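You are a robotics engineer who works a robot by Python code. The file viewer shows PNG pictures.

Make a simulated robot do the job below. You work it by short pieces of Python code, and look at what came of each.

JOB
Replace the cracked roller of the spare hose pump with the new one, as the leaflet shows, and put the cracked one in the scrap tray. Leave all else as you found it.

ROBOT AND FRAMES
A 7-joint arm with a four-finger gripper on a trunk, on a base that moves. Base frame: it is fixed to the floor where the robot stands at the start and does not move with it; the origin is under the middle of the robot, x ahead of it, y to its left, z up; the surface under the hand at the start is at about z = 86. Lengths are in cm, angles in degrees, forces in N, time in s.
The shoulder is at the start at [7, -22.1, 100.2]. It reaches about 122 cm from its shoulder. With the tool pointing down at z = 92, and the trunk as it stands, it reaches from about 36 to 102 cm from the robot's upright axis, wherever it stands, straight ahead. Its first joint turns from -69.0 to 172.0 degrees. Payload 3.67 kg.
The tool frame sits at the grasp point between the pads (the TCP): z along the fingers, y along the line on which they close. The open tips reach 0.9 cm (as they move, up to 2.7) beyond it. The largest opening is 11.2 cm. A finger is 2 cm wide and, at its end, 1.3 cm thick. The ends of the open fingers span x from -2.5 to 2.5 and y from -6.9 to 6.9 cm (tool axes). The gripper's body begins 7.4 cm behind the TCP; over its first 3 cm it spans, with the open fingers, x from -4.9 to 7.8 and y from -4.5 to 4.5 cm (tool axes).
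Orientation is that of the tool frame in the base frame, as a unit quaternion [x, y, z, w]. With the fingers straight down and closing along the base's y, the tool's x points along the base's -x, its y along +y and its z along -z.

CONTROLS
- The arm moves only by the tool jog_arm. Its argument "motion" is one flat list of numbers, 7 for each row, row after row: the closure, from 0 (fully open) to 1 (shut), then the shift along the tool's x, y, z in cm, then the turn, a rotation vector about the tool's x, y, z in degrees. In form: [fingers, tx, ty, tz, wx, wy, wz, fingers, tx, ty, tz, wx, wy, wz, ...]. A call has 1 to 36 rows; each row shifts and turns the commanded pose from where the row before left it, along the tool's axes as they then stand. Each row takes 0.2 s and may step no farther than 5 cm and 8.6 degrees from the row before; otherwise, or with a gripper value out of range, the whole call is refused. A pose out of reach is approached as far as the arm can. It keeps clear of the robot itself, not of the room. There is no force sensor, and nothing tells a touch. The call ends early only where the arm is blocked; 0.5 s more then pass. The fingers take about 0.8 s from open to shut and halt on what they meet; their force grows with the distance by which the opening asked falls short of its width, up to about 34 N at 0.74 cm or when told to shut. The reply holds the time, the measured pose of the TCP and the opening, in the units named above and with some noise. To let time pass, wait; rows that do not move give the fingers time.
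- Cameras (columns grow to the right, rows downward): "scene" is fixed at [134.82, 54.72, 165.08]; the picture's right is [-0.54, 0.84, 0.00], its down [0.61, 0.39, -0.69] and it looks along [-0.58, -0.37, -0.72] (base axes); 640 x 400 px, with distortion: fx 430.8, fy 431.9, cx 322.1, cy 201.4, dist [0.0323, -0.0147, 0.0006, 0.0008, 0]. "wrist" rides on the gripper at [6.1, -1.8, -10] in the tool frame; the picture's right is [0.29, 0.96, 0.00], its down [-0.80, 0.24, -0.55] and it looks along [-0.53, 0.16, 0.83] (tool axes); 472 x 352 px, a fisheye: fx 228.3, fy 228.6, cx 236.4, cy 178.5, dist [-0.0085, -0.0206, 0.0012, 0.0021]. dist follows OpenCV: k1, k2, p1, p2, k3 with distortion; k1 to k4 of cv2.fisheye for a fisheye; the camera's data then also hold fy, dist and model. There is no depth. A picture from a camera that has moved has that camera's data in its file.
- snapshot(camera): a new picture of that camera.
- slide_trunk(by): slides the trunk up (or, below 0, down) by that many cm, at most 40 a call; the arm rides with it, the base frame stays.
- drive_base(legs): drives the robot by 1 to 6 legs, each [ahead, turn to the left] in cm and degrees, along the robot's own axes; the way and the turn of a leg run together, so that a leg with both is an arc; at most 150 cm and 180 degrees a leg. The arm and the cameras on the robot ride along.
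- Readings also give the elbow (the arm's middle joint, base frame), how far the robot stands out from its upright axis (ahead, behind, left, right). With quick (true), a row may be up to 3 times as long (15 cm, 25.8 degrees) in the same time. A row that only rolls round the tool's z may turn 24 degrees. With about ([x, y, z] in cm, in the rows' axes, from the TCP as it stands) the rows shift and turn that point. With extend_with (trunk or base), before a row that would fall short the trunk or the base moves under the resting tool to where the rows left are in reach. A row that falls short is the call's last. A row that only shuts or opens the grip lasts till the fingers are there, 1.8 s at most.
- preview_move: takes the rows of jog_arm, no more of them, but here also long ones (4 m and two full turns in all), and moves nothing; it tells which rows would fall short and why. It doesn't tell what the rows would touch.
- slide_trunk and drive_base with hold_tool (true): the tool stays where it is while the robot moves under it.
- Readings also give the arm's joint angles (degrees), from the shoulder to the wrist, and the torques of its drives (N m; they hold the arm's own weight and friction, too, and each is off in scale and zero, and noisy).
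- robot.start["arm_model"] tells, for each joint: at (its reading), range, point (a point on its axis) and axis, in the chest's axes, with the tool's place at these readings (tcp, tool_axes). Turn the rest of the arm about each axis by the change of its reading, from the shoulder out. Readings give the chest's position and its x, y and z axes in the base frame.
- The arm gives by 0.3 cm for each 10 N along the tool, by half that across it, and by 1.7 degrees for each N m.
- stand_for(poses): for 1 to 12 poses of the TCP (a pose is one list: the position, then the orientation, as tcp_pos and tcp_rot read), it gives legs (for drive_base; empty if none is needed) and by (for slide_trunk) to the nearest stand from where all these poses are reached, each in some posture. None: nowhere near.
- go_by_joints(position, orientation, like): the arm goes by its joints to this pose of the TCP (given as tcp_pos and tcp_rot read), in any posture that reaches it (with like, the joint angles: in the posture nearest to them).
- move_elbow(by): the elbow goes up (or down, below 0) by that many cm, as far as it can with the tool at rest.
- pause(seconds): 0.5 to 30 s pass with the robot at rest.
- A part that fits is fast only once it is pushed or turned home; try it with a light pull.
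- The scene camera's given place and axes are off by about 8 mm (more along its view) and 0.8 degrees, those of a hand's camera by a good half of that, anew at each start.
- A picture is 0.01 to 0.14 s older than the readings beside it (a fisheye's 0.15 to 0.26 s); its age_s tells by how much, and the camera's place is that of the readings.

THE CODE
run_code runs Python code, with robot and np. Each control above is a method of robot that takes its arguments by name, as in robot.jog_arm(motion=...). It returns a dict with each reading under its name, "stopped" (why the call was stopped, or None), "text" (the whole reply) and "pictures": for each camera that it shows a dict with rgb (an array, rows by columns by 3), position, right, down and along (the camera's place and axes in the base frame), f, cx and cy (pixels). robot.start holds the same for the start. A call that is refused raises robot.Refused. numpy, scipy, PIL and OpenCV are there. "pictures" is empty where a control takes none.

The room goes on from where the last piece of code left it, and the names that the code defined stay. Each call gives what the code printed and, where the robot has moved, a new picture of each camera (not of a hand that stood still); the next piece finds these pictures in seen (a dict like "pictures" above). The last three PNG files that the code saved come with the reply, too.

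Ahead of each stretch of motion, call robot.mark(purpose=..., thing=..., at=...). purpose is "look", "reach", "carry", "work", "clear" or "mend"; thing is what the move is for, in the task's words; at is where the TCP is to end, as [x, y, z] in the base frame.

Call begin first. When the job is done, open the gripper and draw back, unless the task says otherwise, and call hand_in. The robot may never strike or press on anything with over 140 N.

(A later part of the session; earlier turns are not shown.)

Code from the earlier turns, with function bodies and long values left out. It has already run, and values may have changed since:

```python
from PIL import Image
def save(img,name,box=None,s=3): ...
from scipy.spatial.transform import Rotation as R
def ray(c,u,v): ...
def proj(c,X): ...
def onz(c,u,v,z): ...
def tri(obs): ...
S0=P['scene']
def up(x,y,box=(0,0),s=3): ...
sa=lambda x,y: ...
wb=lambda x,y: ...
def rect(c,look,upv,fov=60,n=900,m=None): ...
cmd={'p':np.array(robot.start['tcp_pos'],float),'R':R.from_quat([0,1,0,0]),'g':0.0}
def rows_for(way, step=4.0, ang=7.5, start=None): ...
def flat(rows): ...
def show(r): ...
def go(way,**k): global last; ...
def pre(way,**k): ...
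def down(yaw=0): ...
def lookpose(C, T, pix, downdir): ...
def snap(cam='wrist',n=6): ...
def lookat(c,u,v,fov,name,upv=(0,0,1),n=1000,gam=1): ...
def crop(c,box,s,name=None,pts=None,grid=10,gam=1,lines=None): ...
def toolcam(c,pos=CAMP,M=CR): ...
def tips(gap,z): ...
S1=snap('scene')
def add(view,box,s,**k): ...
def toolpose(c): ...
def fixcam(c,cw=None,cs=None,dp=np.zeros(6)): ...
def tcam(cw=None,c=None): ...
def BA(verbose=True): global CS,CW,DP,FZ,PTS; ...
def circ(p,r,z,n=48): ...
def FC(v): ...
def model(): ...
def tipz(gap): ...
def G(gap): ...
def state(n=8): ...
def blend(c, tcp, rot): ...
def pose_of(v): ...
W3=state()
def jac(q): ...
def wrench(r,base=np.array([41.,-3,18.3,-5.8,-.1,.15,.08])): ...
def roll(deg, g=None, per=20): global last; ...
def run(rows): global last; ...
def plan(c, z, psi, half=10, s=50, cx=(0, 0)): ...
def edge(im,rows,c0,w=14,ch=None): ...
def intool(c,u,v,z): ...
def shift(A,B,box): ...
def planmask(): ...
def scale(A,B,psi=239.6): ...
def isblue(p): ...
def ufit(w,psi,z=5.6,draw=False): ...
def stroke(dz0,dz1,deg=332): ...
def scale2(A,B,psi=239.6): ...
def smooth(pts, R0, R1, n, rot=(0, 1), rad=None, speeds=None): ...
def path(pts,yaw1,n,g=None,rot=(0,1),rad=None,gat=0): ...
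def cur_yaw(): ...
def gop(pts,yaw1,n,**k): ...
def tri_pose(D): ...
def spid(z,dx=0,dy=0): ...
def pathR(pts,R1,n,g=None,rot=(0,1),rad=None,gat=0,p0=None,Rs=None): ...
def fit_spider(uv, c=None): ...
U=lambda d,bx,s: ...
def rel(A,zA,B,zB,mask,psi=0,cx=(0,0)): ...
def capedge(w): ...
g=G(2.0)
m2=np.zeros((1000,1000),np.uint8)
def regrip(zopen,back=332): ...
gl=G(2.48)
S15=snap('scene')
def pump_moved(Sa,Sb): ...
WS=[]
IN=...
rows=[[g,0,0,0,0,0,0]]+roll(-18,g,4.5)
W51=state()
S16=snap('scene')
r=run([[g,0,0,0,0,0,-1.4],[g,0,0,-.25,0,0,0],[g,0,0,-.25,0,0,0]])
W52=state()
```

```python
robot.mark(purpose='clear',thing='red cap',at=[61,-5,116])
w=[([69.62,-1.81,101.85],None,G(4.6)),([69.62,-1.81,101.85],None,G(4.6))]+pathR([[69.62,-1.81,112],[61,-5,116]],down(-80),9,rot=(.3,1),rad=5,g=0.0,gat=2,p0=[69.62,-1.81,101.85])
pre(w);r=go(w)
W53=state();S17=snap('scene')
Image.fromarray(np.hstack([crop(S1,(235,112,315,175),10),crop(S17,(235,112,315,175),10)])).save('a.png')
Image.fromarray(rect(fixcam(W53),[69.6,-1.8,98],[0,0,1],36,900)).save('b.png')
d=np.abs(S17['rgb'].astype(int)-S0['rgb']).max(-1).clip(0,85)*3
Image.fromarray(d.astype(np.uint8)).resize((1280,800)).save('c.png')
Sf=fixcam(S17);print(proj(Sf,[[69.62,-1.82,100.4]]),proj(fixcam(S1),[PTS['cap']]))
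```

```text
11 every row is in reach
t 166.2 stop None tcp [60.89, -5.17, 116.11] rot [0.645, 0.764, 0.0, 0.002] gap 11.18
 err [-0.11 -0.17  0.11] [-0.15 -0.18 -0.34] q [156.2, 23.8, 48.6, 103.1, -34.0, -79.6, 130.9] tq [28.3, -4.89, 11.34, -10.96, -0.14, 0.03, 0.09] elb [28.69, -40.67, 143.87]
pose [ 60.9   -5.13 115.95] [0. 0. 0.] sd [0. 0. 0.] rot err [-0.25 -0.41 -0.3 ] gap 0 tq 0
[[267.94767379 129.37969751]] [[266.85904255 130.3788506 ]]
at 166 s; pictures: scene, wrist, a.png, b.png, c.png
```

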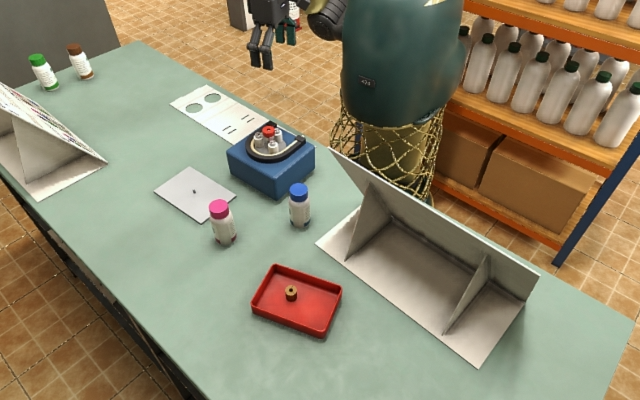

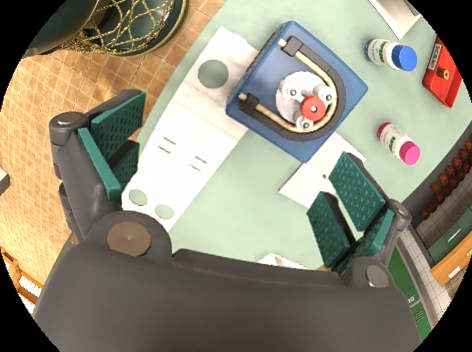

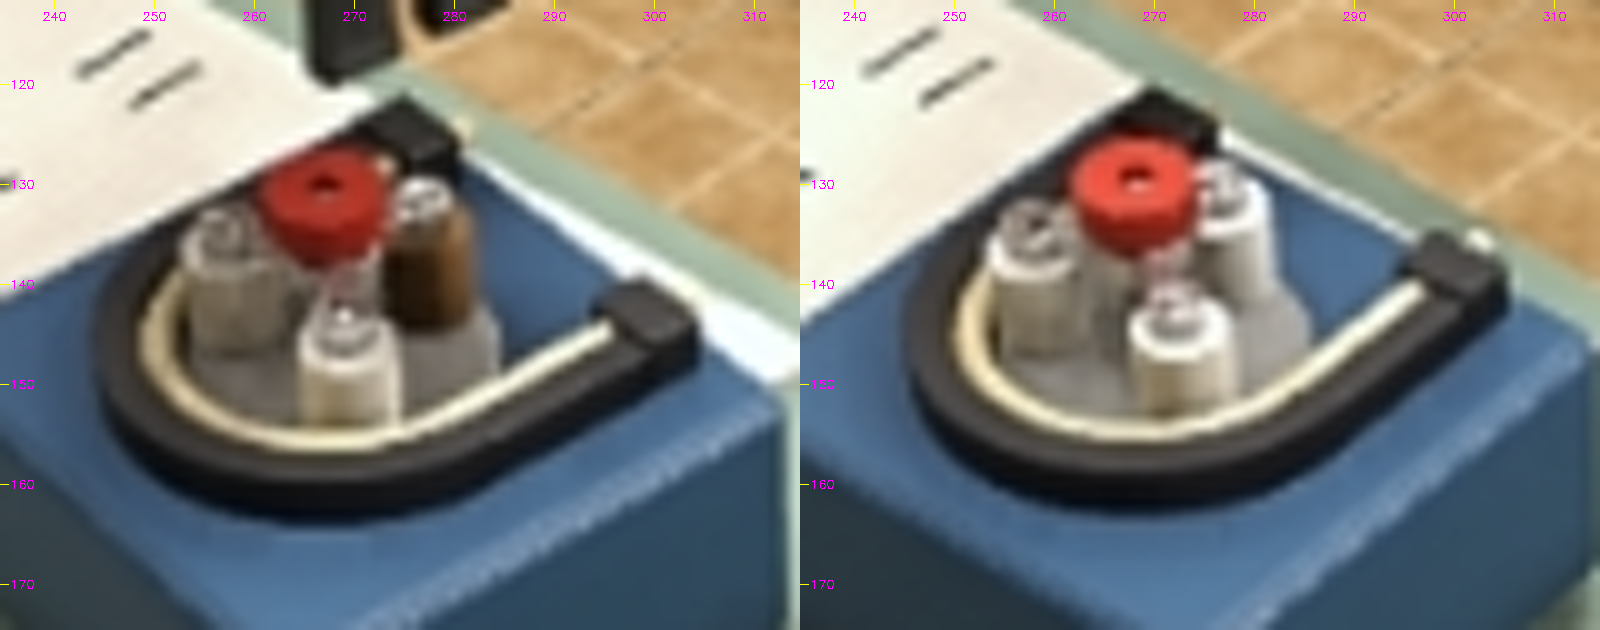

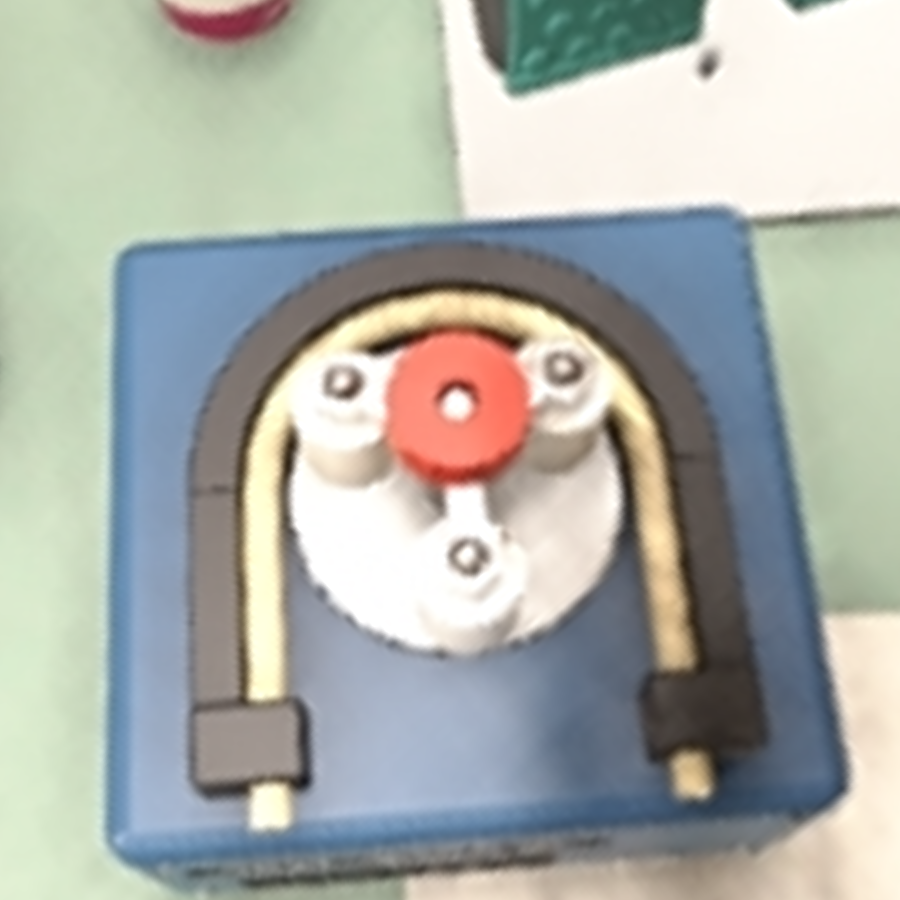

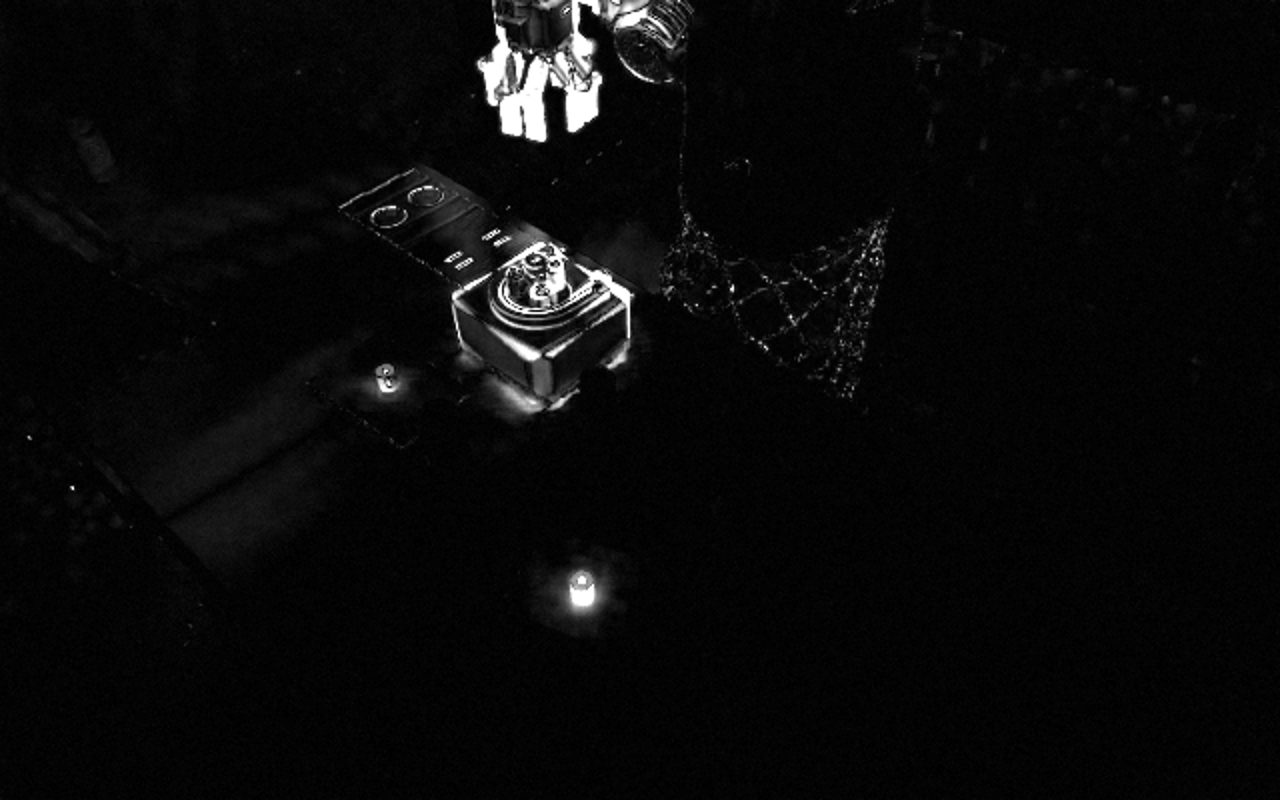

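Request:
hand_in()

```text
Handed in.
```

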